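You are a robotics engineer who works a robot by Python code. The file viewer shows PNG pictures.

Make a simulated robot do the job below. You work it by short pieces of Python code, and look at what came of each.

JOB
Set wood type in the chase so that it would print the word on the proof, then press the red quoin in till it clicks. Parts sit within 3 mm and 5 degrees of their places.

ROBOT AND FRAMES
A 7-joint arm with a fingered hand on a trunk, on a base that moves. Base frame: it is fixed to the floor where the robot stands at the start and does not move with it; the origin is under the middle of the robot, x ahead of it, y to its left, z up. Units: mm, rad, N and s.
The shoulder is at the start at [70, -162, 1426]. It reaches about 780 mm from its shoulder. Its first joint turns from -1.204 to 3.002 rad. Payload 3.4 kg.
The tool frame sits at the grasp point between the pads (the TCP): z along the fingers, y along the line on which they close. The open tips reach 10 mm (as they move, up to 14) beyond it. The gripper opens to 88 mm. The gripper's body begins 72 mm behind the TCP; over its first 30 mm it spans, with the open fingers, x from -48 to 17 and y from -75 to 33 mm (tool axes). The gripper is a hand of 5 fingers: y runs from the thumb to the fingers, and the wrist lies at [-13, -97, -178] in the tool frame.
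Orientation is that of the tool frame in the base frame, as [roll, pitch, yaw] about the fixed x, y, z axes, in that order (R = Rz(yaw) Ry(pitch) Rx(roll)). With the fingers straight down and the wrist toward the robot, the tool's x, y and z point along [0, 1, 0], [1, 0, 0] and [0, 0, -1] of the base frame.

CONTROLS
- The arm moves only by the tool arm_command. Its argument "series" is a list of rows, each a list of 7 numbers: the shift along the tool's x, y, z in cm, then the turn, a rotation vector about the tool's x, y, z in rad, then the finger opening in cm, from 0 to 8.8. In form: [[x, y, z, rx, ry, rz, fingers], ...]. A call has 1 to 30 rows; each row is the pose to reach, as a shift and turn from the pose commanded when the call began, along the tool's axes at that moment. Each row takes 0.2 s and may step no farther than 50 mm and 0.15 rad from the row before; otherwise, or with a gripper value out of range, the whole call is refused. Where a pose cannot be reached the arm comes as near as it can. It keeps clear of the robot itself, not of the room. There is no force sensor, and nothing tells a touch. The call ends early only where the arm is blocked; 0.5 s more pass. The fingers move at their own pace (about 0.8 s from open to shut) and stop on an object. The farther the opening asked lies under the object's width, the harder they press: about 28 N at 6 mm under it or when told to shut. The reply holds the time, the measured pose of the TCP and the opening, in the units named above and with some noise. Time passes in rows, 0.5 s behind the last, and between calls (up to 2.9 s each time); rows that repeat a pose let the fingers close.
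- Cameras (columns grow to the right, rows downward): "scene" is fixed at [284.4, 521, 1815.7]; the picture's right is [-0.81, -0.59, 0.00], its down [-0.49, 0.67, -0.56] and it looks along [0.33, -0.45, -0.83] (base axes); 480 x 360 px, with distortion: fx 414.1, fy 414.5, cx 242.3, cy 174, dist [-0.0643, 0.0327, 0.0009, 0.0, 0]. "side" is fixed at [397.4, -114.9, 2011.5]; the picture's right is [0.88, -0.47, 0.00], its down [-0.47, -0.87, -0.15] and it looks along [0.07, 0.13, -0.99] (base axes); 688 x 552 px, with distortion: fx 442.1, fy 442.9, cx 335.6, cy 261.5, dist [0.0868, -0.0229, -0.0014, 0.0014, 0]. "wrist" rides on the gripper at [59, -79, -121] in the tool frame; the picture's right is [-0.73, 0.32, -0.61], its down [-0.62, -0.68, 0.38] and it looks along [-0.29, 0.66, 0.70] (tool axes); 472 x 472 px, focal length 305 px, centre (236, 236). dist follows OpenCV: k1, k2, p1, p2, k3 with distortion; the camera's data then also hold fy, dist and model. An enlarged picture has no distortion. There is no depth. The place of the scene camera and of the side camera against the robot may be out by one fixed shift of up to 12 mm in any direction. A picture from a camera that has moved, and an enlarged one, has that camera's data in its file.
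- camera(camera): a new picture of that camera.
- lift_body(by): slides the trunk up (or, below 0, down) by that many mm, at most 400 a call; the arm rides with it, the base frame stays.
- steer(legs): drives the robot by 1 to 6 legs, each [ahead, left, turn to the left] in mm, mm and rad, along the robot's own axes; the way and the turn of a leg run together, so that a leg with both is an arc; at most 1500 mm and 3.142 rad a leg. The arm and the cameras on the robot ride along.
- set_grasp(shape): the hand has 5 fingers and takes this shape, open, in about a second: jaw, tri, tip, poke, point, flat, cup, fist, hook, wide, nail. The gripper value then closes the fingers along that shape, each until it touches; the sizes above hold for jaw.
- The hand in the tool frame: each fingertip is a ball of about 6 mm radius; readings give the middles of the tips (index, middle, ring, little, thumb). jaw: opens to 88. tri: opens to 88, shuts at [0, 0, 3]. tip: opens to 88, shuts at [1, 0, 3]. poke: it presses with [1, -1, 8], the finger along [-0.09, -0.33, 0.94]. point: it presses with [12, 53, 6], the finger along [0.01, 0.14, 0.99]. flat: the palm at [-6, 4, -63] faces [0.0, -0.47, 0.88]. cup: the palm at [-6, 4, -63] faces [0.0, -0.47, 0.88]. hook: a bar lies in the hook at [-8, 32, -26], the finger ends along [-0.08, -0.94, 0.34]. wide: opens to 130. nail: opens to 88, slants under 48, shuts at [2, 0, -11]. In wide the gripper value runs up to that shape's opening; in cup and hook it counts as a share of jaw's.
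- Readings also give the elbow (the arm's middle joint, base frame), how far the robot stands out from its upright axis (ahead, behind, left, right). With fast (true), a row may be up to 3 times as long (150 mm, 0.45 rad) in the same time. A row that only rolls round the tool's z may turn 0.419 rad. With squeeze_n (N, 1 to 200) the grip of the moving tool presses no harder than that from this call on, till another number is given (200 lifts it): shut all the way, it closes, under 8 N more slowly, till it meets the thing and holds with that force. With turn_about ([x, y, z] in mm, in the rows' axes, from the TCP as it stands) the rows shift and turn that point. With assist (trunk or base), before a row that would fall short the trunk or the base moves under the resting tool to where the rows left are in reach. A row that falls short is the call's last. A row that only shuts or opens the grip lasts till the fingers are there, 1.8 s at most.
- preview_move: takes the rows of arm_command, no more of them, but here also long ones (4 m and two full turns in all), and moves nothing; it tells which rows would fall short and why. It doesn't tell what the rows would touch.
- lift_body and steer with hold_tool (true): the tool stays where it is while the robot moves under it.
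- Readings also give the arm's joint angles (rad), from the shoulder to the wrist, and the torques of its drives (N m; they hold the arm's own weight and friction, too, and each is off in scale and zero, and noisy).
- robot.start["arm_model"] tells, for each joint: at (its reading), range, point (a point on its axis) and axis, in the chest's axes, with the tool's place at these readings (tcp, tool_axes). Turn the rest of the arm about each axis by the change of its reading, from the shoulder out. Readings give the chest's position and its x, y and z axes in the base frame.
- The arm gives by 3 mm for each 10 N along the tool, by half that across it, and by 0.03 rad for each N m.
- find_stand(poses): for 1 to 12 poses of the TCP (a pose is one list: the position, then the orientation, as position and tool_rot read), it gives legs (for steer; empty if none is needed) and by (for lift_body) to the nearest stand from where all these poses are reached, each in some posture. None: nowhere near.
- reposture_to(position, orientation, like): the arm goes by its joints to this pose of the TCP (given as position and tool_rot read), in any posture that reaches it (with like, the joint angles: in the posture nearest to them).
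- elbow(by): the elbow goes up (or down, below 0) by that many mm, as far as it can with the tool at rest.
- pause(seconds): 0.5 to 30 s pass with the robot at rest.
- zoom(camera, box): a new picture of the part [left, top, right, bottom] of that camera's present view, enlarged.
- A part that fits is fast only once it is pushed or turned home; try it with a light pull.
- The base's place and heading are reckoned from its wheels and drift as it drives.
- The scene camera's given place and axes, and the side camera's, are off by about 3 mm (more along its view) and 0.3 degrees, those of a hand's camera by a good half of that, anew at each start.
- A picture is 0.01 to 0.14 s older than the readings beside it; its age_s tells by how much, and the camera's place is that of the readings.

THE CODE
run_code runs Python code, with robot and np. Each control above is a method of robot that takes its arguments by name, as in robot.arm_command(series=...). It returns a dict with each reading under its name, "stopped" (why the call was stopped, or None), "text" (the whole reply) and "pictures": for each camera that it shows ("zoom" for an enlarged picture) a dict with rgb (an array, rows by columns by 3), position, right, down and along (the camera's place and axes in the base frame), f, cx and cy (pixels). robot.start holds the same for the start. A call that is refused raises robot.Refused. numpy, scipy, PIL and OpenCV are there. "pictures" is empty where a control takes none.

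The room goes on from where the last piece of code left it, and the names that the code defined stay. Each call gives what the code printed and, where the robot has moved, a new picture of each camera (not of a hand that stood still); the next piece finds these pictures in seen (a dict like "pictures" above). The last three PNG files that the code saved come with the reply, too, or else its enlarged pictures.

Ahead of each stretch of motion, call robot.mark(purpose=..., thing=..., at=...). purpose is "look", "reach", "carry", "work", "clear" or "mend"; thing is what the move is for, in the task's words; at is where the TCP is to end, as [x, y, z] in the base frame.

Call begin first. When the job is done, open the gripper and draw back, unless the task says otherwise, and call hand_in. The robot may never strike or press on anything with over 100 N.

Request:
begin()

```text
The code runs in /workdir/runs/start0.
clock: 0.0
position: [425.5, -424.1, 1122.0]
tool_rot: [3.141, -0.001, 1.571]
width: 87.7
shape: jaw
fingertips: [[5.2, 49.1, 2.5], [-8.9, 50.3, 2.8], [-23.4, 50.2, -0.1], [-35.6, 48.5, -17.2], [0.0, -49.5, 1.0]]
joint angles: [-0.124, 1.585, -0.339, 1.826, 1.117, -0.518, 0.525]
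joint torques: [5.07, 10.85, 5.25, -0.06, -0.17, 0.44, -0.16]
elbow: [93.6, -471.7, 1417.2]
trunk travel left (down, up): [-912.0, 28.0]
robot x, y, heading: [1.6, -0.6, -0.0]
stands out: [489.0, 261.0, 261.0, 534.0]
chest position: [0.8, -2.8, 1426.3]
chest axes: [[1.0, 0.0, -0.0001], [0.0, 1.0, 0.0025], [0.0001, -0.0025, 1.0]]
at 0 s; pictures: scene, wrist, side
```

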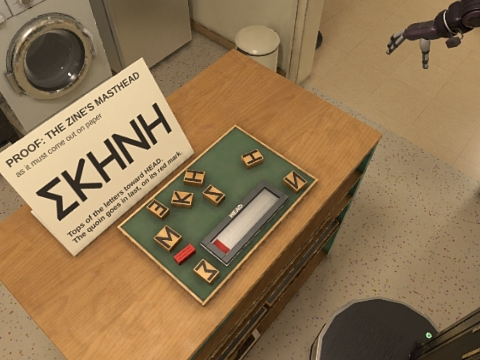

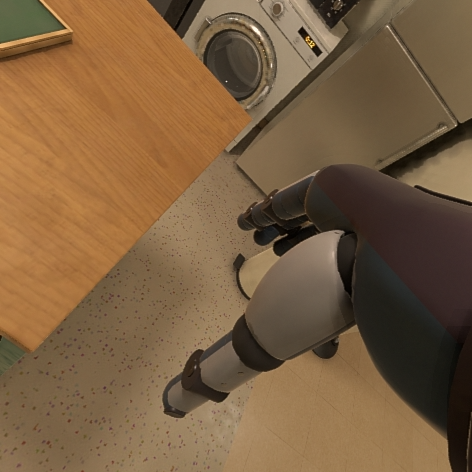

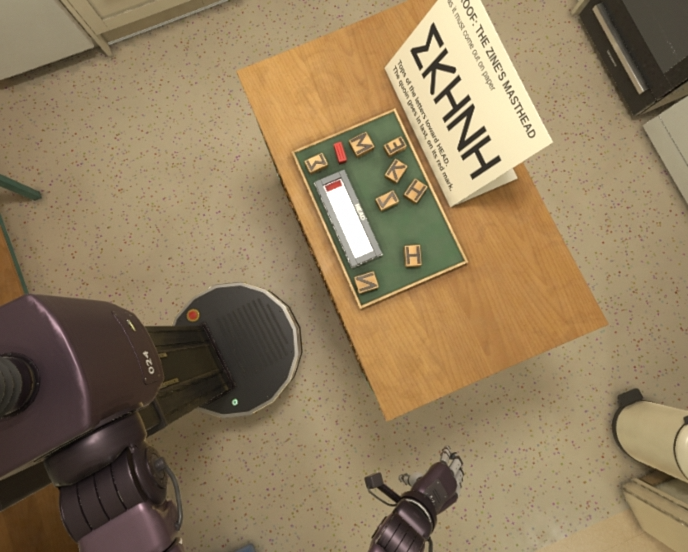

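```python
from PIL import Image
import json
print({k:(v if k!='pictures' else None) for k,v in robot.start.items()})
for k,v in robot.start['pictures'].items(): print(k,{a:b for a,b in v.items() if a!='rgb'})
z1=robot.zoom(camera='side',box=[280,100,480,320])
z2=robot.zoom(camera='scene',box=[110,115,330,315])
z3=robot.zoom(camera='scene',box=[0,50,210,260])
for z in (z1,z2,z3):
    p=z['pictures']['zoom']; print(p['rgb'].shape,{a:b for a,b in p.items() if a!='rgb'})
```

```text
{'stopped': None, 'text': 'clock: 0.0\nposition: [425.5, -424.1, 1122.0]\ntool_rot: [3.141, -0.001, 1.571]\nwidth: 87.7\nshape: jaw\nfingertips: [[5.2, 49.1, 2.5], [-8.9, 50.3, 2.8], [-23.4, 50.2, -0.1], [-35.6, 48.5, -17.2], [0.0, -49.5, 1.0]]\njoint angles: [-0.124, 1.585, -0.339, 1.826, 1.117, -0.518, 0.525]\njoint torques: [5.07, 10.85, 5.25, -0.06, -0.17, 0.44, -0.16]\nelbow: [93.6, -471.7, 1417.2]\ntrunk travel left (down, up): [-912.0, 28.0]\nrobot x, y, heading: [1.6, -0.6, -0.0]\nstands out: [489.0, 261.0, 261.0, 534.0]\nchest position: [0.8, -2.8, 1426.3]\nchest axes: [[1.0, 0.0, -0.0001], [0.0, 1.0, 0.0025], [0.0001, -0.0025, 1.0]]', 'clock': 0.0, 'position': [425.5, -424.1, 1122.0], 'tool_rot': [3.141, -0.001, 1.571], 'width': 87.7, 'shape': 'jaw', 'fingertips': [[5.2, 49.1, 2.5], [-8.9, 50.3, 2.8], [-23.4, 50.2, -0.1], [-35.6, 48.5, -17.2], [0.0, -49.5, 1.0]], 'joint angles': [-0.124, 1.585, -0.339, 1.826, 1.117, -0.518, 0.525], 'joint torques': [5.07, 10.85, 5.25, -0.06, -0.17, 0.44, -0.16], 'elbow': [93.6, -471.7, 1417.2], 'trunk travel left (down, up)': [-912.0, 28.0], 'robot x, y, heading': [1.6, -0.6, -0.0], 'stands out': [489.0, 261.0, 261.0, 534.0], 'chest position': [0.8, -2.8, 1426.3], 'chest axes': [[1.0, 0.0, -0.0001], [0.0, 1.0, 0.0025], [0.0001, -0.0025, 1.0]], 'pictures':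 None, 'arm_model': {'at': [-0.12392, 1.58546, -0.33912, 1.82631, 1.11753, -0.51906, 0.52552], 'range': [[-1.15192, 2.96706], [-0.40143, 2.56563], [-2.56563, 2.56563], [0.03491, 2.51327], [-2.86234, 2.86234], [-1.41372, 1.41372], [-3.00197, 3.00197]], 'point': [[69.9, -91.5, 0.2], [69.9, -158.1, 0.4], [70.0, -250.7, 2.0], [96.0, -467.1, -7.1], [174.7, -474.1, -46.3], [328.3, -430.3, -123.7], [361.4, -430.5, -167.6]], 'axis': [[0.0, -1.0, 0.0025], [-0.9924, 0.0003, 0.1234], [0.0018, -0.9999, 0.017], [0.4465, 0.016, 0.8946], [0.8653, 0.247, -0.4362], [0.4005, -0.864, 0.3052], [0.6017, -0.0032, -0.7987]], 'slides': [False, False, False, False, False, False, False], 'tcp': [425.2, -418.4, -301.6], 'tool_axes': [[0.0003, 1.0, -0.0038], [1.0, -0.0003, -0.0001], [-0.0001, -0.0038, -1.0]]}}
scene {'position': array([ 284.4,  521. , 1815.7]), 'right': array([-0.8081, -0.5891,  0.    ]), 'down': array([-0.4879,  0.6693, -0.5604]), 'along': array([ 0.3301, -0.4528, -0.8282]), 'f': 414.1, 'cx': 242.3, 'cy': 174.0, 'fy': 414.5, 'dist': array([-0.0643,  0.0327,  0.0009,  0.    ,  0.    ]), 'model': 'radial', 'age_s': 0.108}
wrist {'position': array([ 346.6, -366. , 1244.4]), 'right': array([ 0.3231, -0.7271,  0.6057]), 'down': array([-0.6815, -0.6229, -0.3841]), 'along': array([ 0.6566, -0.2887, -0.6968]), 'f': 305.3, 'cx': 236.0, 'cy': 236.0, 'age_s': 0.119}
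side {'position': array([ 397.4, -114.9, 2011.5]), 'right': array([ 0.8818, -0.4716,  0.    ]), 'down': array([-0.4666, -0.8724, -0.1456]), 'along': array([ 0.0687,  0.1284, -0.9893]), 'f': 442.1, 'cx': 335.6, 'cy': 261.5, 'fy': 442.9, 'dist': array([ 0.0868, -0.0229, -0.0014,  0.0014,  0.    ]), 'model': 'radial', 'age_s': 0.111}
(548, 688, 3) {'position': array([ 397.4, -114.9, 2011.5]), 'right': array([ 0.8818, -0.4716,  0.    ]), 'down': array([-0.4666, -0.8724, -0.1456]), 'along': array([ 0.0687,  0.1284, -0.9893]), 'f': 1114.7, 'cx': 233.9, 'cy': 400.9, 'age_s': 0.111}
(358, 480, 3) {'position': array([ 284.4,  521. , 1815.7]), 'right': array([-0.8081, -0.5891,  0.    ]), 'down': array([-0.4879,  0.6693, -0.5604]), 'along': array([ 0.3301, -0.4528, -0.8282]), 'f': 734.7, 'cx': 280.2, 'cy': 105.4, 'age_s': 0.108}
(358, 480, 3) {'position': array([ 284.4,  521. , 1815.7]), 'right': array([-0.8081, -0.5891,  0.    ]), 'down': array([-0.4879,  0.6693, -0.5604]), 'along': array([ 0.3301, -0.4528, -0.8282]), 'f': 691.8, 'cx': 430.5, 'cy': 212.1, 'age_s': 0.108}
at 0 s; pictures: 002_zoom.png, 003_zoom.png, 004_zoom.png
```

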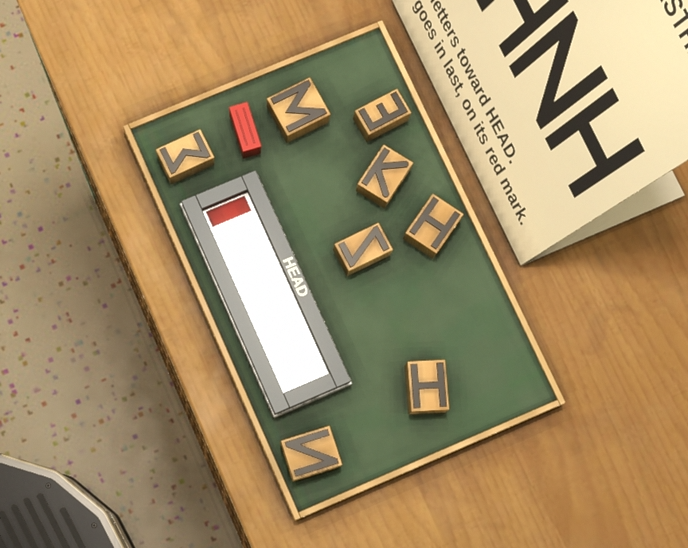

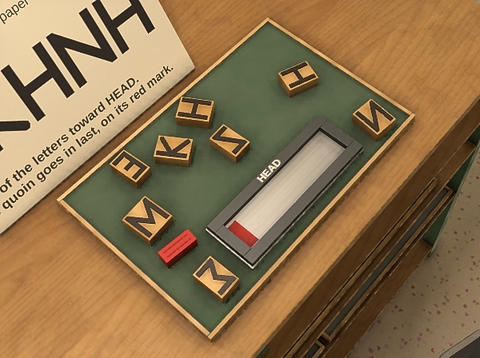

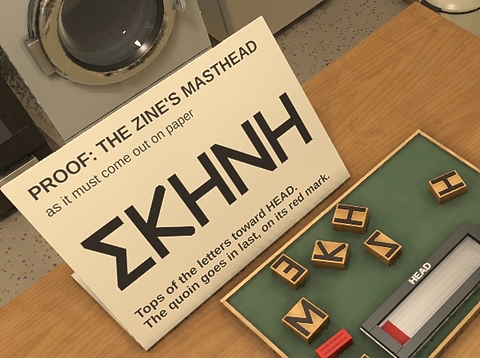

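```python
import cv2, os
Z={}
def zoom(cam,box,name):
    p=robot.zoom(camera=cam,box=box)['pictures']['zoom']
    Z[name]=p
    print(name,p['rgb'].shape,p['f'],p['cx'],p['cy'])
    return p
zoom('side',[295,125,410,217],'s1')
zoom('side',[335,130,450,222],'s2')
zoom('side',[335,220,450,312],'s3')
```

```text
s1 (548, 688, 3) 2652.2 243.3 811.2
s2 (548, 688, 3) 2660.9 4.2 783.1
s3 (548, 688, 3) 2639.4 6.4 247.1
at 0 s; pictures: 005_zoom.png, 006_zoom.png, 007_zoom.png
```

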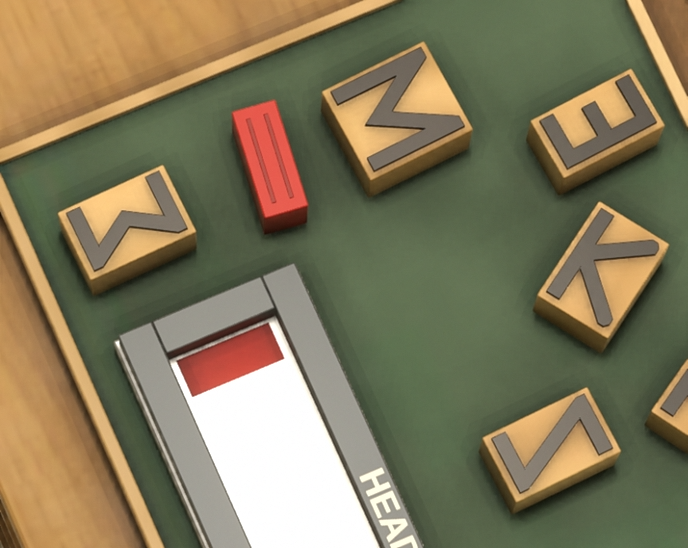

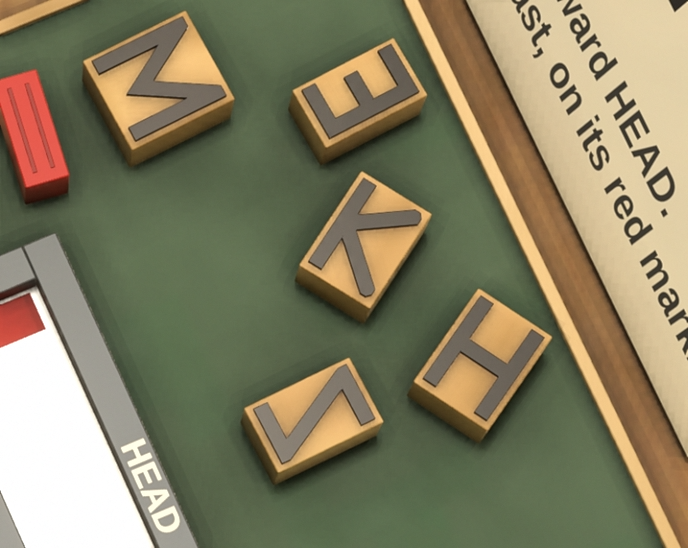

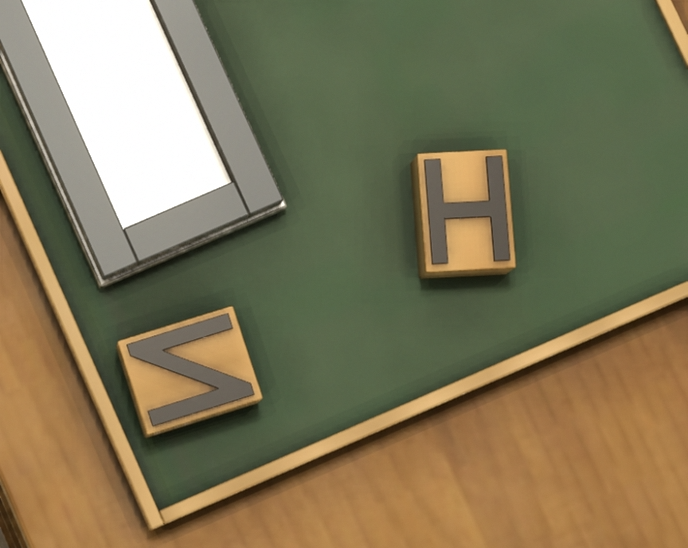

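```python
zoom('scene',[140,165,230,232],'c1')
zoom('scene',[150,220,240,287],'c2')
zoom('scene',[230,140,320,207],'c3')
```

```text
c1 (358, 480, 3) 2197.0 545.1 48.7
c2 (358, 480, 3) 2192.2 492.1 -243.5
c3 (358, 480, 3) 2203.4 65.3 181.8
at 0 s; pictures: 008_zoom.png, 009_zoom.png, 010_zoom.png
```

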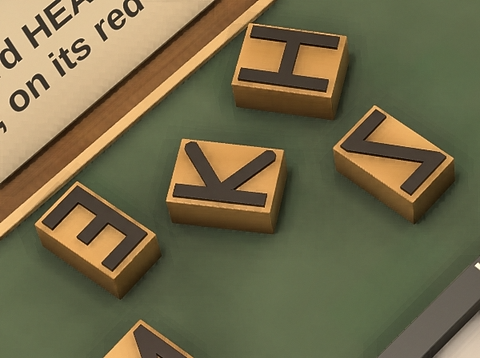

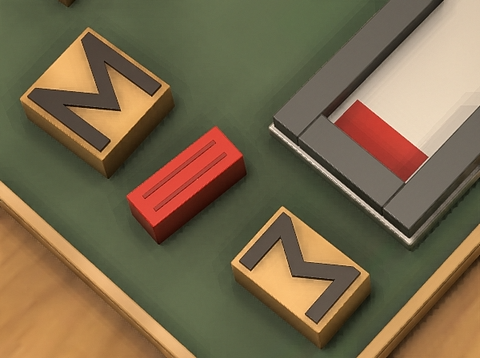

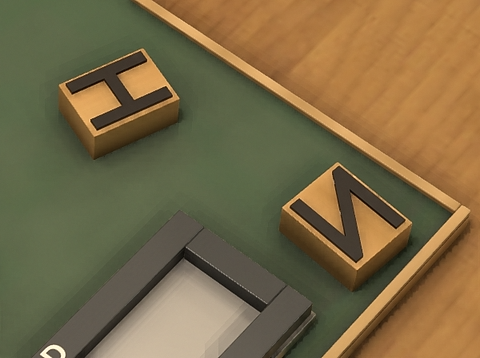

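```python
def ray(p,uv):
    x=(uv[0]-p['cx'])/p['f']; y=(uv[1]-p['cy'])/p.get('fy',p['f'])
    if 'dist' in p and p['dist'] is not None:
        K=np.array([[p['f'],0,p['cx']],[0,p.get('fy',p['f']),p['cy']],[0,0,1]])
        x,y=cv2.undistortPoints(np.array([[uv]],float),K,np.array(p['dist'],float))[0,0]
    d=x*np.array(p['right'])+y*np.array(p['down'])+np.array(p['along'])
    return np.array(p['position'],float),d/np.linalg.norm(d)
def tri(obs):
    A=np.zeros((3,3));b=np.zeros(3);rs=[]
    for p,uv in obs:
        o,d=ray(p,uv);M=np.eye(3)-np.outer(d,d);A+=M;b+=M@o;rs.append((o,d))
    X=np.linalg.solve(A,b)
    return X,[np.linalg.norm(np.cross(X-o,d)) for o,d in rs]
def onz(p,uv,z):
    o,d=ray(p,uv);return o+d*(z-o[2])/d[2]
def proj(p,X):
    X=np.atleast_2d(X)-np.array(p['position'])
    x=X@np.array(p['right']);y=X@np.array(p['down']);z=X@np.array(p['along'])
    x=x/z;y=y/z
    if 'dist' in p:
        k1,k2,p1,p2,k3=p['dist'];r2=x*x+y*y;s=1+k1*r2+k2*r2**2+k3*r2**3
        x,y=x*s+2*p1*x*y+p2*(r2+2*x*x),y*s+p1*(r2+2*y*y)+2*p2*x*y
    return np.stack([p['cx']+p['f']*x,p['cy']+p.get('fy',p['f'])*y],1)
np.set_printoptions(precision=1,suppress=True,linewidth=160)
pairs={
'Sig':[('s1',(59,212),'c2',(319,332)),('s1',(162,166),'c2',(232,263)),('s1',(195,231),'c2',(283,207)),('s1',(89,278),'c2',(371,276))],
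'Q':[('s1',(233,109),'c2',(152,226)),('s1',(275,100),'c2',(127,196)),('s1',(307,207),'c2',(216,126)),('s1',(264,219),'c2',(243,155))],
'K':[('s2',(361,172),'c1',(182,139)),('s2',(431,214),'c1',(283,149)),('s2',(366,305),'c1',(271,213)),('s2',(299,262),'c1',(165,201))],
'H1':[('s2',(479,289),'c1',(249,23)),('s2',(551,337),'c1',(347,36)),('s2',(484,426),'c1',(331,97)),('s2',(412,379),'c1',(232,83))],
'H2':[('s3',(417,154),'c3',(94,136)),('s3',(508,150),'c3',(59,85)),('s3',(515,266),'c3',(144,48)),('s3',(425,272),'c3',(180,97))],
'N':[('s3',(119,342),'c3',(356,270)),('s3',(233,307),'c3',(281,208)),('s3',(262,397),'c3',(337,162)),('s3',(147,433),'c3',(412,223))],
'chase_out':[('s1',(119,337),'c2',(411,238)),('s1',(295,264),'c2',(273,116)),('s3',(283,200),'c3',(181,210)),('s3',(106,277),'c3',(312,303))],
'chase_in':[('s1',(166,351),'c2',(405,183)),('s1',(273,307),'c2',(322,114)),('s3',(234,182),'c3',(184,247)),('s3',(124,230),'c3',(267,305))],
}
pairs['K']=[('s2',(361,172),'c1',(165,201)),('s2',(431,214),'c1',(182,139)),('s2',(366,305),'c1',(283,149)),('s2',(299,262),'c1',(271,213))]
for k,v in pairs.items():
    for sh in range(4):
        Xs=[tri([(Z[v[i][0]],v[i][1]),(Z[v[(i+sh)%4][2]],v[(i+sh)%4][3])]) for i in range(4)]
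        e=np.mean([x[1][0] for x in Xs]); 
        if sh==0 or e<best[0]: best=(e,sh,Xs)
    e,sh,Xs=best
    P=np.array([x[0] for x in Xs]);print(k,sh,round(e,2));print(P, P.mean(0),[round(np.linalg.norm(P[i]-P[(i+1)%4]),1) for i in range(4)])
```

```text
Sig 0 2.97
[[531.7 303.3 897.5]
 [581.9 301.3 896.4]
 [580.5 268.  896.2]
 [529.2 270.4 897.2]] [555.8 285.7 896.8] [np.float64(50.2), np.float64(33.4), np.float64(51.4), np.float64(33.0)]
Q 0 3.15
[[621.4 309.3 897.6]
 [640.1 304.9 896.1]
 [629.8 255.1 894.9]
 [610.5 259.  895.5]] [625.5 282.1 896. ] [np.float64(19.3), np.float64(50.8), np.float64(19.7), np.float64(51.5)]
K 0 2.9
[[744.5 196.8 893.9]
 [761.9 165.4 893.6]
 [715.8 141.9 897.2]
 [698.9 172.7 896. ]] [730.3 169.2 895.2] [np.float64(35.9), np.float64(51.8), np.float64(35.1), np.float64(51.6)]
H1 3 2.84
[[763.6 125.7 893.5]
 [781.   92.3 892.4]
 [734.2  70.6 895.5]
 [717.3 103.7 895.2]] [749.   98.1 894.2] [np.float64(37.7), np.float64(51.7), np.float64(37.2), np.float64(51.2)]
H2 0 3.31
[[653.9 -16.3 891.5]
 [689.3 -33.3 889.2]
 [666.8 -78.7 890.4]
 [631.9 -62.7 891.9]] [660.5 -47.7 890.8] [np.float64(39.4), np.float64(50.8), np.float64(38.4), np.float64(51.3)]
N 0 3.91
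[[502.2 -27.3 890.8]
 [552.5 -37.  889.6]
 [544.5 -76.7 890.7]
 [494.1 -67.2 891.2]] [523.3 -52.1 890.6] [np.float64(51.2), np.float64(40.6), np.float64(51.3), np.float64(40.6)]
chase_out 0 3.08
[[528.9 243.4 887.3]
 [613.1 235.3 892.3]
 [593.3  -6.5 889. ]
 [510.5   0.1 888.2]] [561.5 118.1 889.2] [np.float64(84.8), np.float64(242.6), np.float64(83.0), np.float64(244.0)]
chase_in 0 3.51
[[544.1 226.3 894.1]
 [594.9 221.9 894.2]
 [579.1  10.5 888.7]
 [527.3  14.4 889. ]] [561.4 118.3 891.5] [np.float64(51.0), np.float64(212.0), np.float64(52.0), np.float64(212.6)]
at 0 s; pictures: none, as the robot has not moved
```

```python
def rect(p,c,ang,w,h,s,z):
    # top view centred on c; picture up = direction ang; s mm/px
    up=np.array([np.cos(ang),np.sin(ang),0]);rt=np.array([np.sin(ang),-np.cos(ang),0])
    W,H=int(w/s),int(h/s)
    u,v=np.meshgrid((np.arange(W)-W/2+.5)*s,(np.arange(H)-H/2+.5)*s)
    X=np.array([c[0],c[1],z])+u[...,None]*rt-v[...,None]*up
    uv=proj(p,X.reshape(-1,3)).reshape(H,W,2).astype(np.float32)
    return cv2.remap(p['rgb'],uv[...,0],uv[...,1],cv2.INTER_CUBIC)
zoom('side',[295,160,410,252],'s4')
zoom('side',[295,195,410,287],'s5')
zoom('scene',[190,205,270,265],'c4')
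zoom('scene',[225,175,305,235],'c5')
zoom('scene',[30,120,130,230],'pr')
items=[('s1',(556,286),-2),('s2',(730,169),28+180),('s2',(749,98),25),('s3',(660,-48),64.5),('s3',(523,-52),-11),('s1',(625,282),78)]
ims=[rect(Z[n],c,np.radians(a),60,70,0.2,895) for n,c,a in items]
Image.fromarray(np.vstack([np.hstack(ims[:3]),np.hstack(ims[3:])])).save('r1.png')
Image.fromarray(np.hstack([cv2.resize(Z['c4']['rgb'],None,fx=2,fy=2,interpolation=cv2.INTER_CUBIC),cv2.resize(Z['c5']['rgb'],None,fx=2,fy=2,interpolation=cv2.INTER_CUBIC)])).save('r2.png')
Image.fromarray(np.hstack([Z['s4']['rgb'],Z['s5']['rgb']])).save('r3.png')
```

```text
s4 (548, 688, 3) 2650.3 243.2 604.0
s5 (548, 688, 3) 2641.8 243.5 395.6
c4 (358, 480, 3) 2464.2 313.5 -184.7
c5 (358, 480, 3) 2471.3 104.1 -6.3
pr (358, 480, 3) 1329.8 767.6 176.2
at 0 s; pictures: r1.png, r2.png, r3.png
```

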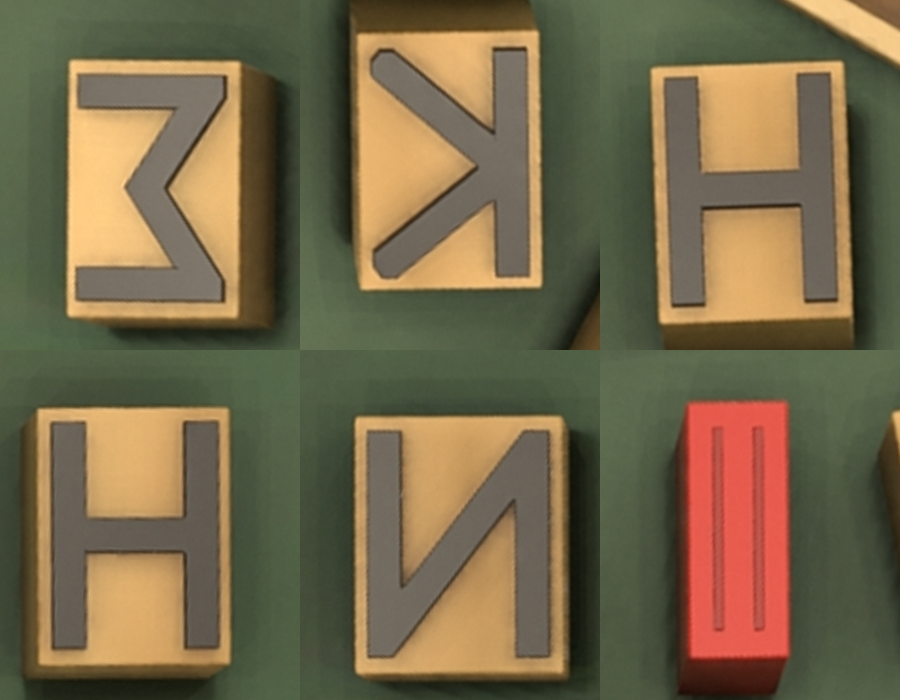

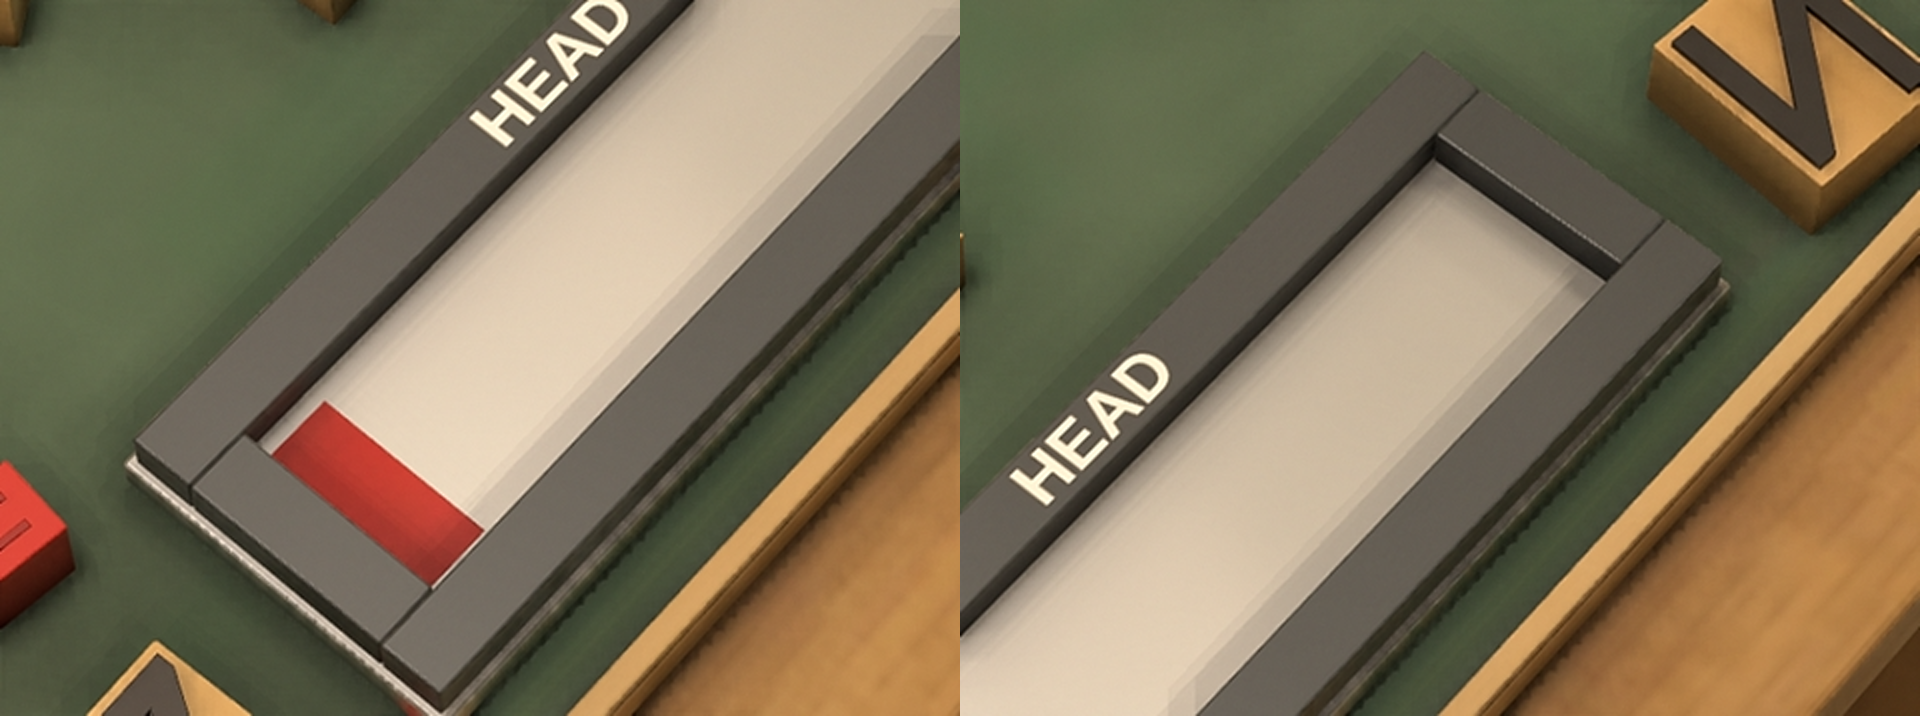

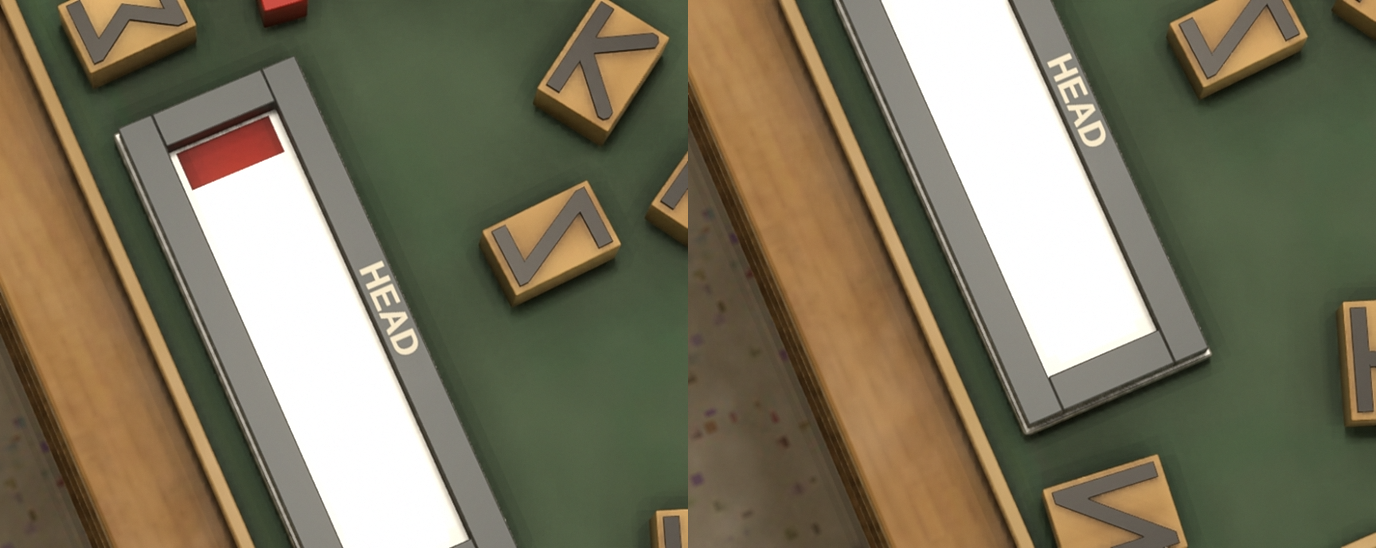

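```python
zoom('side',[370,425,485,517],'sh')
zoom('scene',[380,10,470,77],'ch')
zoom('wrist',[0,0,118,118],'w0')
zoom('wrist',[140,150,400,430],'w1')
def up(a,k): return cv2.resize(a,None,fx=k,fy=k,interpolation=cv2.INTER_CUBIC)
Image.fromarray(up(Z['sh']['rgb'],1.5)).save('r1.png')
Image.fromarray(up(Z['ch']['rgb'],2)).save('r2.png')
Image.fromarray(np.hstack([up(Z['w0']['rgb'],2),up(Z['w1']['rgb'],2)])).save('r3.png')
```

```text
sh (548, 688, 3) 2690.8 -203.1 -971.9
ch (358, 480, 3) 2110.9 -709.6 857.3
w0 (472, 472, 3) 1221.1 944.0 944.0
w1 (472, 472, 3) 514.6 178.7 145.0
at 0 s; pictures: r1.png, r2.png, r3.png
```

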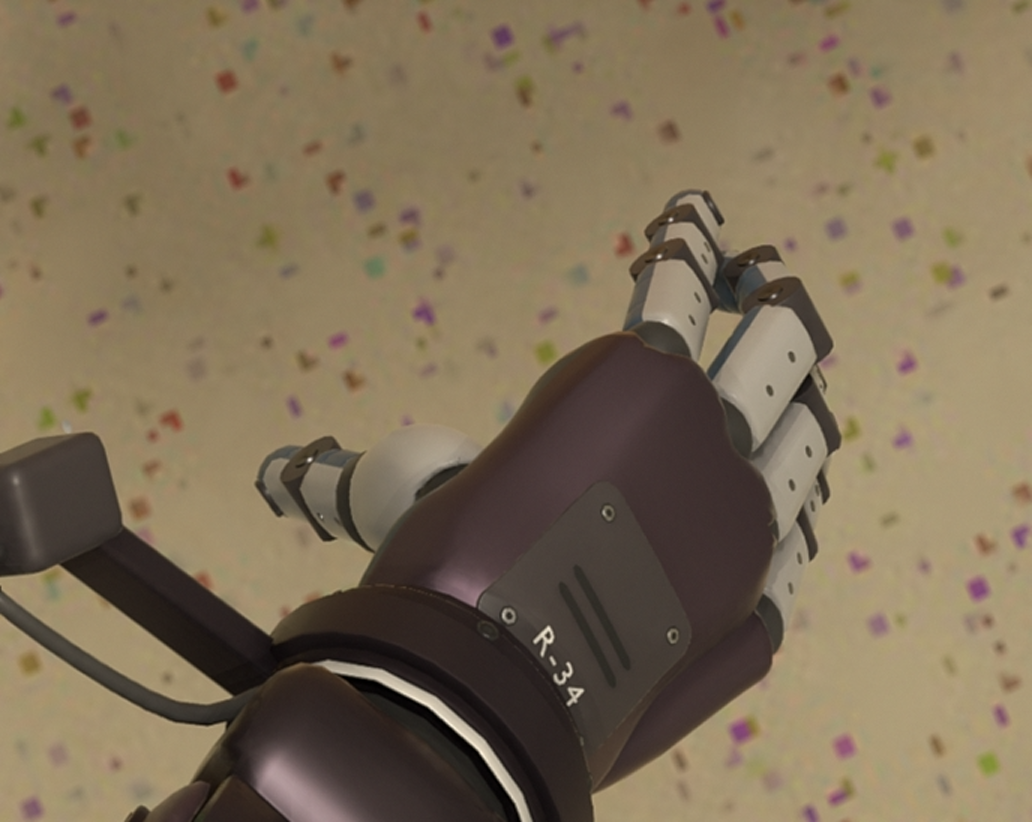

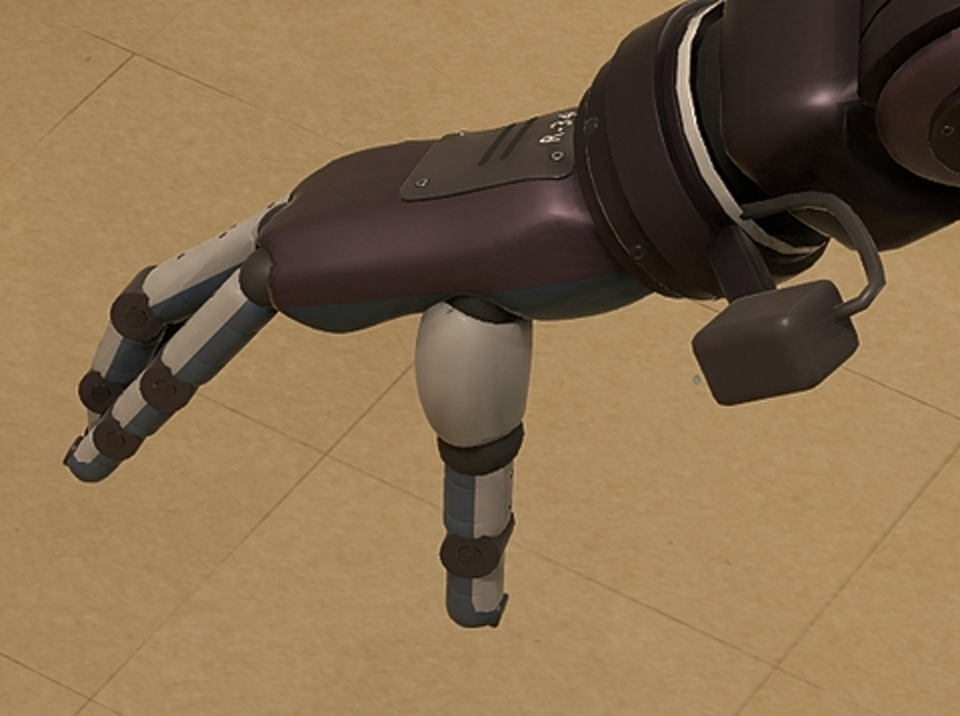

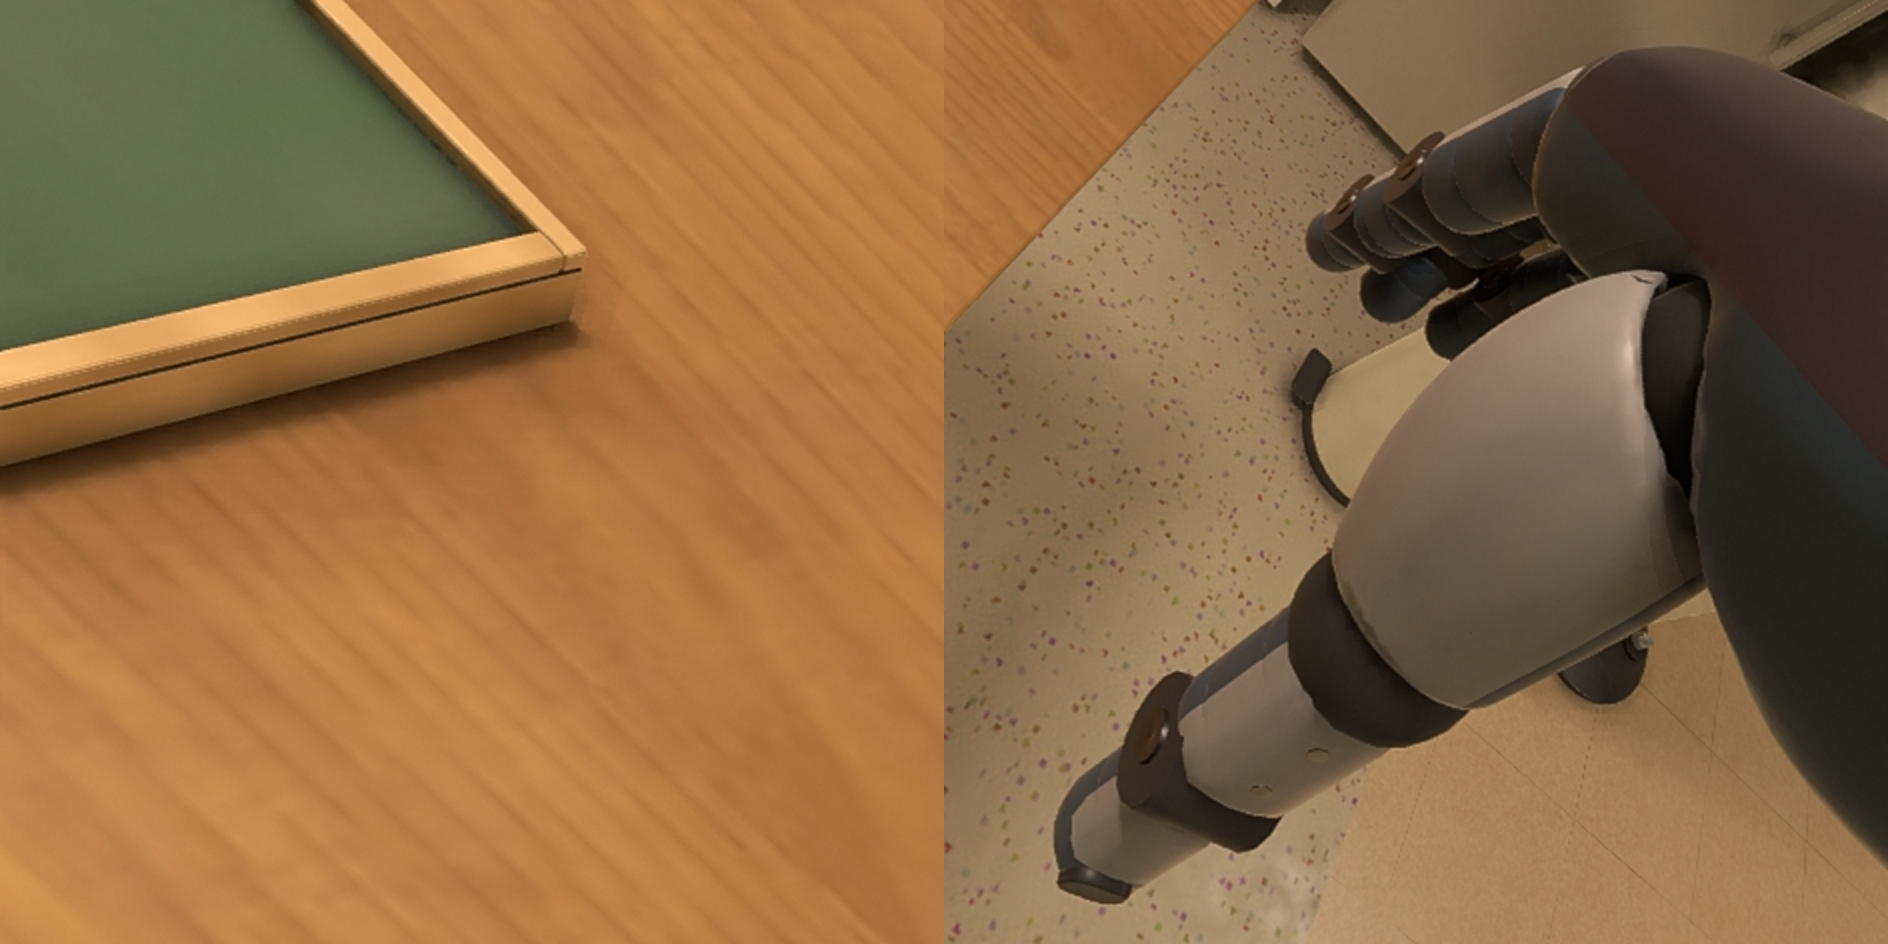

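```python
from scipy.spatial.transform import Rotation as Rot
from scipy.optimize import least_squares
def Rof(rpy): return Rot.from_euler('xyz',rpy).as_matrix()
S=robot.start
R0=Rof(S['tool_rot']);P0=np.array(S['position'])
tips=np.array(S['fingertips'])@R0.T+P0
print(tips)
print('sh',proj(Z['sh'],tips)*1.5);print('ch',proj(Z['ch'],tips)*2);print('w1',proj(Z['w1'],tips)*2+[944,0])
print(tri([(Z['sh'],np.array([697,212])/1.5),(Z['ch'],np.array([91,459])/2)]))
print(tri([(Z['sh'],np.array([283,482])/1.5),(Z['ch'],np.array([474,602])/2)]))
pc=S['pictures']
print(tri([(pc['side'],(607,324)),(pc['scene'],(235,48))]),tri([(pc['side'],(387,420)),(pc['scene'],(382,135))]))
print(onz(pc['wrist'],(251,120),862),onz(pc['wrist'],(33,351),862))
# card
print(tri([(pc['side'],(450,207)),(pc['scene'],(194,152))]),tri([(pc['side'],(552,141)),(pc['scene'],(142,58))]),tri([(pc['side'],(386,68)),(pc['scene'],(74,256))]))
AM=S['arm_model']
q0=np.array(AM['at']);rng=np.array(AM['range']);pts=np.array(AM['point']);axs=np.array(AM['axis']);axs=axs/np.linalg.norm(axs,axis=1)[:,None]
tcp0=np.array(AM['tcp']);Rt0=np.array(AM['tool_axes']).T
def fk(q,chest=np.array([0.8,-2.8,1426.3]),Rc=np.eye(3),full=False):
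    R=np.eye(3);t=np.zeros(3);J=[];A=[]
    for i in range(7):
        J.append(Rc@(R@pts[i]+t)+chest);A.append(Rc@R@axs[i])
        Ri=Rot.from_rotvec(axs[i]*(q[i]-q0[i])).as_matrix()
        t=t+R@(pts[i]-Ri@pts[i]);R=R@Ri
    p=Rc@(R@tcp0+t)+chest;Rr=Rc@R@Rt0
    return (p,Rr,np.array(J),np.array(A)) if full else (p,Rr)
print(fk(q0))
def Rdown(a):
    # tool y points along heading a (deg), z down
    a=np.radians(a);y=np.array([np.cos(a),np.sin(a),0]);z=np.array([0,0,-1.]);return np.stack([np.cross(y,z),y,z],1)
def rpy(R): return Rot.from_matrix(R).as_euler('xyz').tolist()
for nm,p,a in [('Sig',(556,286,895),-2),('slot',(555,30,897),-4.3),('K',(730,169,895),28),('Kp',(557,65,897),175.7),('K2',(730,169,895),-152),('H1',(749,98,895),25),('H2',(660,-48,895),64.5),('N',(523,-52,895),-11),('Q',(625,282,895),78),('Qp',(568,213,895),-4.3)]:
    print(nm,robot.find_stand(poses=[list(p)+rpy(Rdown(a))])['text'])
```

```text
[[ 474.6 -418.9 1119.5]
 [ 475.8 -433.  1119.2]
 [ 475.7 -447.5 1122.1]
 [ 474.  -459.7 1139.2]
 [ 376.  -424.1 1121. ]]
sh [[700.9 249.7]
 [739.3 308.7]
 [777.5 377.4]
 [822.8 462.8]
 [305.5 509.7]]
ch [[166.5 399.5]
 [185.  369.3]
 [212.6 330.3]
 [260.6 251.4]
 [552.7 538.5]]
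w1 [[1324.5  255. ]
 [1380.1  299.4]
 [1444.4  341.8]
 [1556.3  356.9]
 [1107.4  825.9]]
(array([ 483.6, -419.5, 1094.9]), [np.float64(3.7023769095728625), np.float64(3.7023769095727688)])
(array([ 380.1, -424. , 1097.1]), [np.float64(6.2091489917929215), np.float64(6.209148991793014)])
(array([1006.2, -427. ,  853.6]), [np.float64(1.3097787094912192), np.float64(1.3097787094909206)]) (array([ 407.2, -377. ,  845.6]), [np.float64(4.61241631140661), np.float64(4.612416311406549)])
[1030.1 -430.4  862. ] [ 403.5 -378.3  862. ]
(array([816.8,  20.7, 864.4]), [np.float64(3.861298891879021), np.float64(3.861298891878956)]) (array([ 966.7,   10.2, 1128.4]), [np.float64(0.2532584541100604), np.float64(0.2532584541102434)]) (array([853.9, 442.9, 864.4]), [np.float64(1.745718567700039), np.float64(1.745718567699918)])
(array([ 426. , -421.2, 1124.7]), array([[ 0.,  1., -0.],
       [ 1., -0., -0.],
       [-0., -0., -1.]]))
Sig legs: [[150.0, 150.0, 0.0]]
by: -100.0
slot legs: []
by: -200.0
K legs: [[150.0, 150.0, 0.0]]
by: -300.0
Kp legs: [[150.0, 150.0, 0.0]]
by: -300.0
K2 legs: [[150.0, 225.0, 0.0], [0.0, 0.0, 1.047]]
by: -300.0
H1 legs: [[150.0, 150.0, 0.0]]
by: -300.0
H2 legs: [[150.0, 0.0, 0.0]]
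by: -200.0
N legs: []
by: -100.0
Q legs: [[150.0, 150.0, 0.0]]
by: -300.0
Qp legs: [[75.0, 75.0, 0.0]]
by: -300.0
at 0 s; pictures: scene, wrist, side
```

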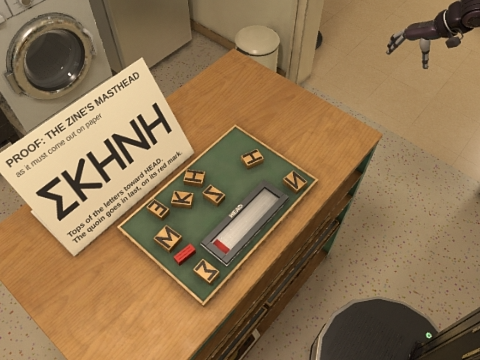

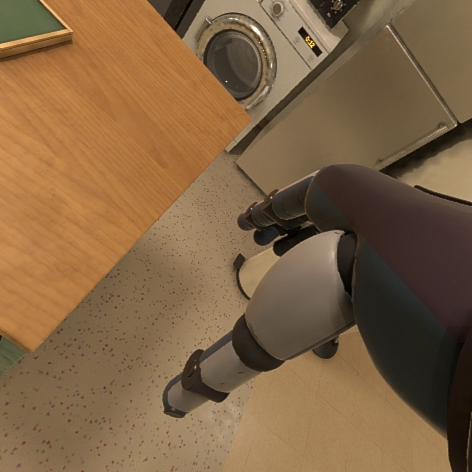

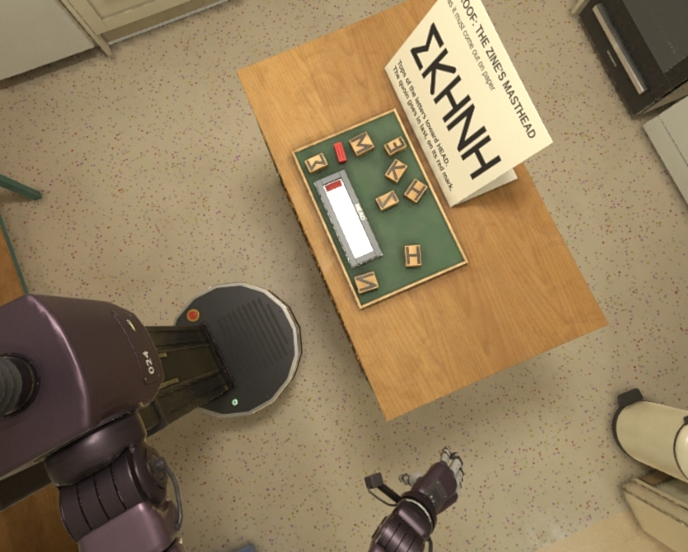

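```python
def rv2R(a,t):
    K=np.array([[0,-a[2],a[1]],[a[2],0,-a[0]],[-a[1],a[0],0]]);return np.eye(3)+np.sin(t)*K+(1-np.cos(t))*K@K
def fk(q,chest=np.array([0.8,-2.8,1426.3]),Rc=np.eye(3),full=False):
    R=np.eye(3);t=np.zeros(3);J=[];A=[]
    for i in range(7):
        J.append(R@pts[i]+t);A.append(R@axs[i])
        Ri=rv2R(axs[i],q[i]-q0[i])
        t=t+R@(pts[i]-Ri@pts[i]);R=R@Ri
    p=Rc@(R@tcp0+t)+chest;Rr=Rc@R@Rt0
    return (p,Rr,np.array(J)@Rc.T+chest,np.array(A)@Rc.T) if full else (p,Rr)
mid=rng.mean(1);half=(rng[:,1]-rng[:,0])/2
def ik(p,R,q,chest,Rc,it=60,nullw=0.05):
    q=q.copy()
    for k in range(it):
        pp,RR,J,A=fk(q,chest,Rc,True)
        e=np.r_[(np.array(p)-pp)/300,Rot.from_matrix(R@RR.T).as_rotvec()]
        Jac=np.vstack([np.cross(A,pp-J).T/300,A.T])
        Ji=Jac.T@np.linalg.inv(Jac@Jac.T+1e-3*np.eye(6))
        m_lo=q-rng[:,0];m_hi=rng[:,1]-q
        g=np.exp(-m_lo/0.25)-np.exp(-m_hi/0.25)
        dq=Ji@e+(np.eye(7)-np.linalg.pinv(Jac)@Jac)@g*nullw*(k<it-8)*6
        n=np.abs(dq).max()
        if n>0.3:dq*=0.3/n
        q=np.clip(q+dq,rng[:,0],rng[:,1])
    pp,RR=fk(q,chest,Rc)
    err=np.linalg.norm(pp-p)+300*np.linalg.norm(Rot.from_matrix(R@RR.T).as_rotvec())
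    return q,err,np.minimum(q-rng[:,0],rng[:,1]-q).min()
keys=[('Sig',(556,286,905),-2),('slot',(555,30,907),-4.3),('K',(730,169,905),28),('Kmid',(640,120,960),100),('Kp',(557,65,907),175.7),('Kpu',(557,65,950),175.7),('mid',(640,90,960),100),('H1',(749,98,905),25),('N',(523,-52,905),-11),('H2',(660,-48,905),64.5),('Q',(625,282,905),78),('Qp',(568,213,905),-4.3)]
def Rz(a): return Rot.from_euler('z',a).as_matrix()
import itertools,time
t=time.time();res=[]
np.set_printoptions(precision=2)
for x,y,h,z in itertools.product([130],[120,200,280],[0,0.35,0.7],[1126,1226,1326]):
    q=q0.copy();ms=[]
    for nm,p,a in keys:
        q,e,m=ik(p,Rdown(a),q,np.array([x,y,z]),Rz(h),it=30);ms.append(m if e<3 else -e/100)
    print(x,y,h,z,np.array(ms),min(ms).round(2))
print(time.time()-t)
```

```text
130 120 0 1126 [ 0.    0.13  0.63  0.32 -0.18 -0.42  0.34  0.56 -0.13  0.62  0.53  0.27] -0.42
130 120 0 1226 [-0.94 -1.08  0.19  0.34  0.03  0.    0.46 -2.67 -3.23  0.62  0.49  0.17] -3.23
130 120 0 1326 [ 0.02  0.05  0.45  0.37  0.05  0.05  0.52 -2.25 -2.    0.69  0.39  0.02] -2.25
130 120 0.35 1126 [ 0.   -0.45  0.55  0.37  0.   -0.19  0.37  0.58 -1.15  0.52  0.57  0.18] -1.15
130 120 0.35 1226 [-0.94 -1.39 -0.03  0.33  0.11  0.07  0.54  0.69 -0.12  0.78  0.71  0.08] -1.39
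130 120 0.35 1326 [ 0.04  0.08  0.39  0.4   0.18  0.16  0.66 -2.46 -1.25  0.57  0.69 -0.42] -2.46
130 120 0.7 1126 [-0.13 -1.59  0.34  0.27 -1.32 -1.87  0.21  0.49 -1.92  0.42  0.08  0.06] -1.92
130 120 0.7 1226 [-3.81 -0.31  0.5   0.54  0.   -0.32  0.53  0.75 -0.43  0.73  0.01 -0.54] -3.81
130 120 0.7 1326 [ 0.02  0.17  0.43  0.54  0.15  0.16  0.59  0.9   0.19 -1.94 -2.36 -2.72] -2.72
130 200 0 1126 [ 0.13  0.1   0.66  0.25 -0.24 -0.48  0.24  0.57  0.04  0.45  0.69  0.25] -0.48
130 200 0 1226 [-1.56 -0.29  0.48  0.32  0.01 -0.05  0.37 -2.07 -2.89  0.63  0.7   0.14] -2.89
130 200 0 1326 [ 0.04  0.15  0.56  0.34  0.05  0.05  0.43 -0.96 -1.57  0.62  0.64 -0.11] -1.57
130 200 0.35 1126 [ 0.   -0.44  0.53  0.24 -0.26 -0.78  0.23  0.62 -0.47  0.44  0.5   0.09] -0.78
130 200 0.35 1226 [-3.55  0.08  0.46  0.32  0.05 -0.03  0.42  0.69  0.09  0.2  -0.88 -1.24] -3.55
130 200 0.35 1326 [ 0.03  0.22  0.5   0.37  0.15  0.12  0.56 -1.21 -0.67  0.43  0.84 -0.63] -1.21
130 200 0.7 1126 [-0.98 -0.9   0.52  0.26  0.09  0.05  0.33  0.27 -0.3   0.39  0.23 -0.75] -0.98
130 200 0.7 1226 [-2.42  0.04  0.67  0.54 -0.18 -0.3   0.4   0.33  0.11  0.64  0.1  -0.08] -2.42
130 200 0.7 1326 [-0.37  0.32  0.6   0.56  0.11  0.08  0.34 -1.07  0.17  0.77  0.05 -2.58] -2.58
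130 280 0 1126 [ 0.15  0.17  0.67  0.15 -0.41 -0.96  0.12  0.59  0.2   0.28  0.65  0.2 ] -0.96
130 280 0 1226 [-1.16  0.3   0.77  0.25 -0.08 -0.18  0.24  0.57  0.33  0.39  0.75  0.09] -1.16
130 280 0 1326 [0.   0.36 0.63 0.27 0.02 0.01 0.3  0.55 0.58 0.47 0.38 0.17] 0.0
130 280 0.35 1126 [-0.11  0.05  0.56  0.09 -1.5  -2.35  0.06  0.66  0.14  0.28  0.54 -0.08] -2.35
130 280 0.35 1226 [-1.59  0.19  0.72  0.26 -0.14 -0.36  0.28  0.68  0.28  0.17 -0.32 -0.27] -1.59
130 280 0.35 1326 [-0.28  0.45  0.66  0.3   0.09  0.05  0.42  0.01  0.    0.36  0.89  0.03] -0.28
130 280 0.7 1126 [-1.56  0.07  0.55  0.21  0.07  0.    0.18  0.53  0.17  0.36  0.33 -1.3 ] -1.56
130 280 0.7 1226 [-1.28  0.2   0.72  0.53  0.34  0.31  0.49  0.73  0.25  0.44  0.23 -6.87] -6.87
130 280 0.7 1326 [-0.49  0.19  0.96  0.62  0.16  0.13  0.55  0.78 -0.07 -3.09  0.4  -1.65] -3.09
4.811602354049683
at 0 s; pictures: none, as the robot has not moved
```

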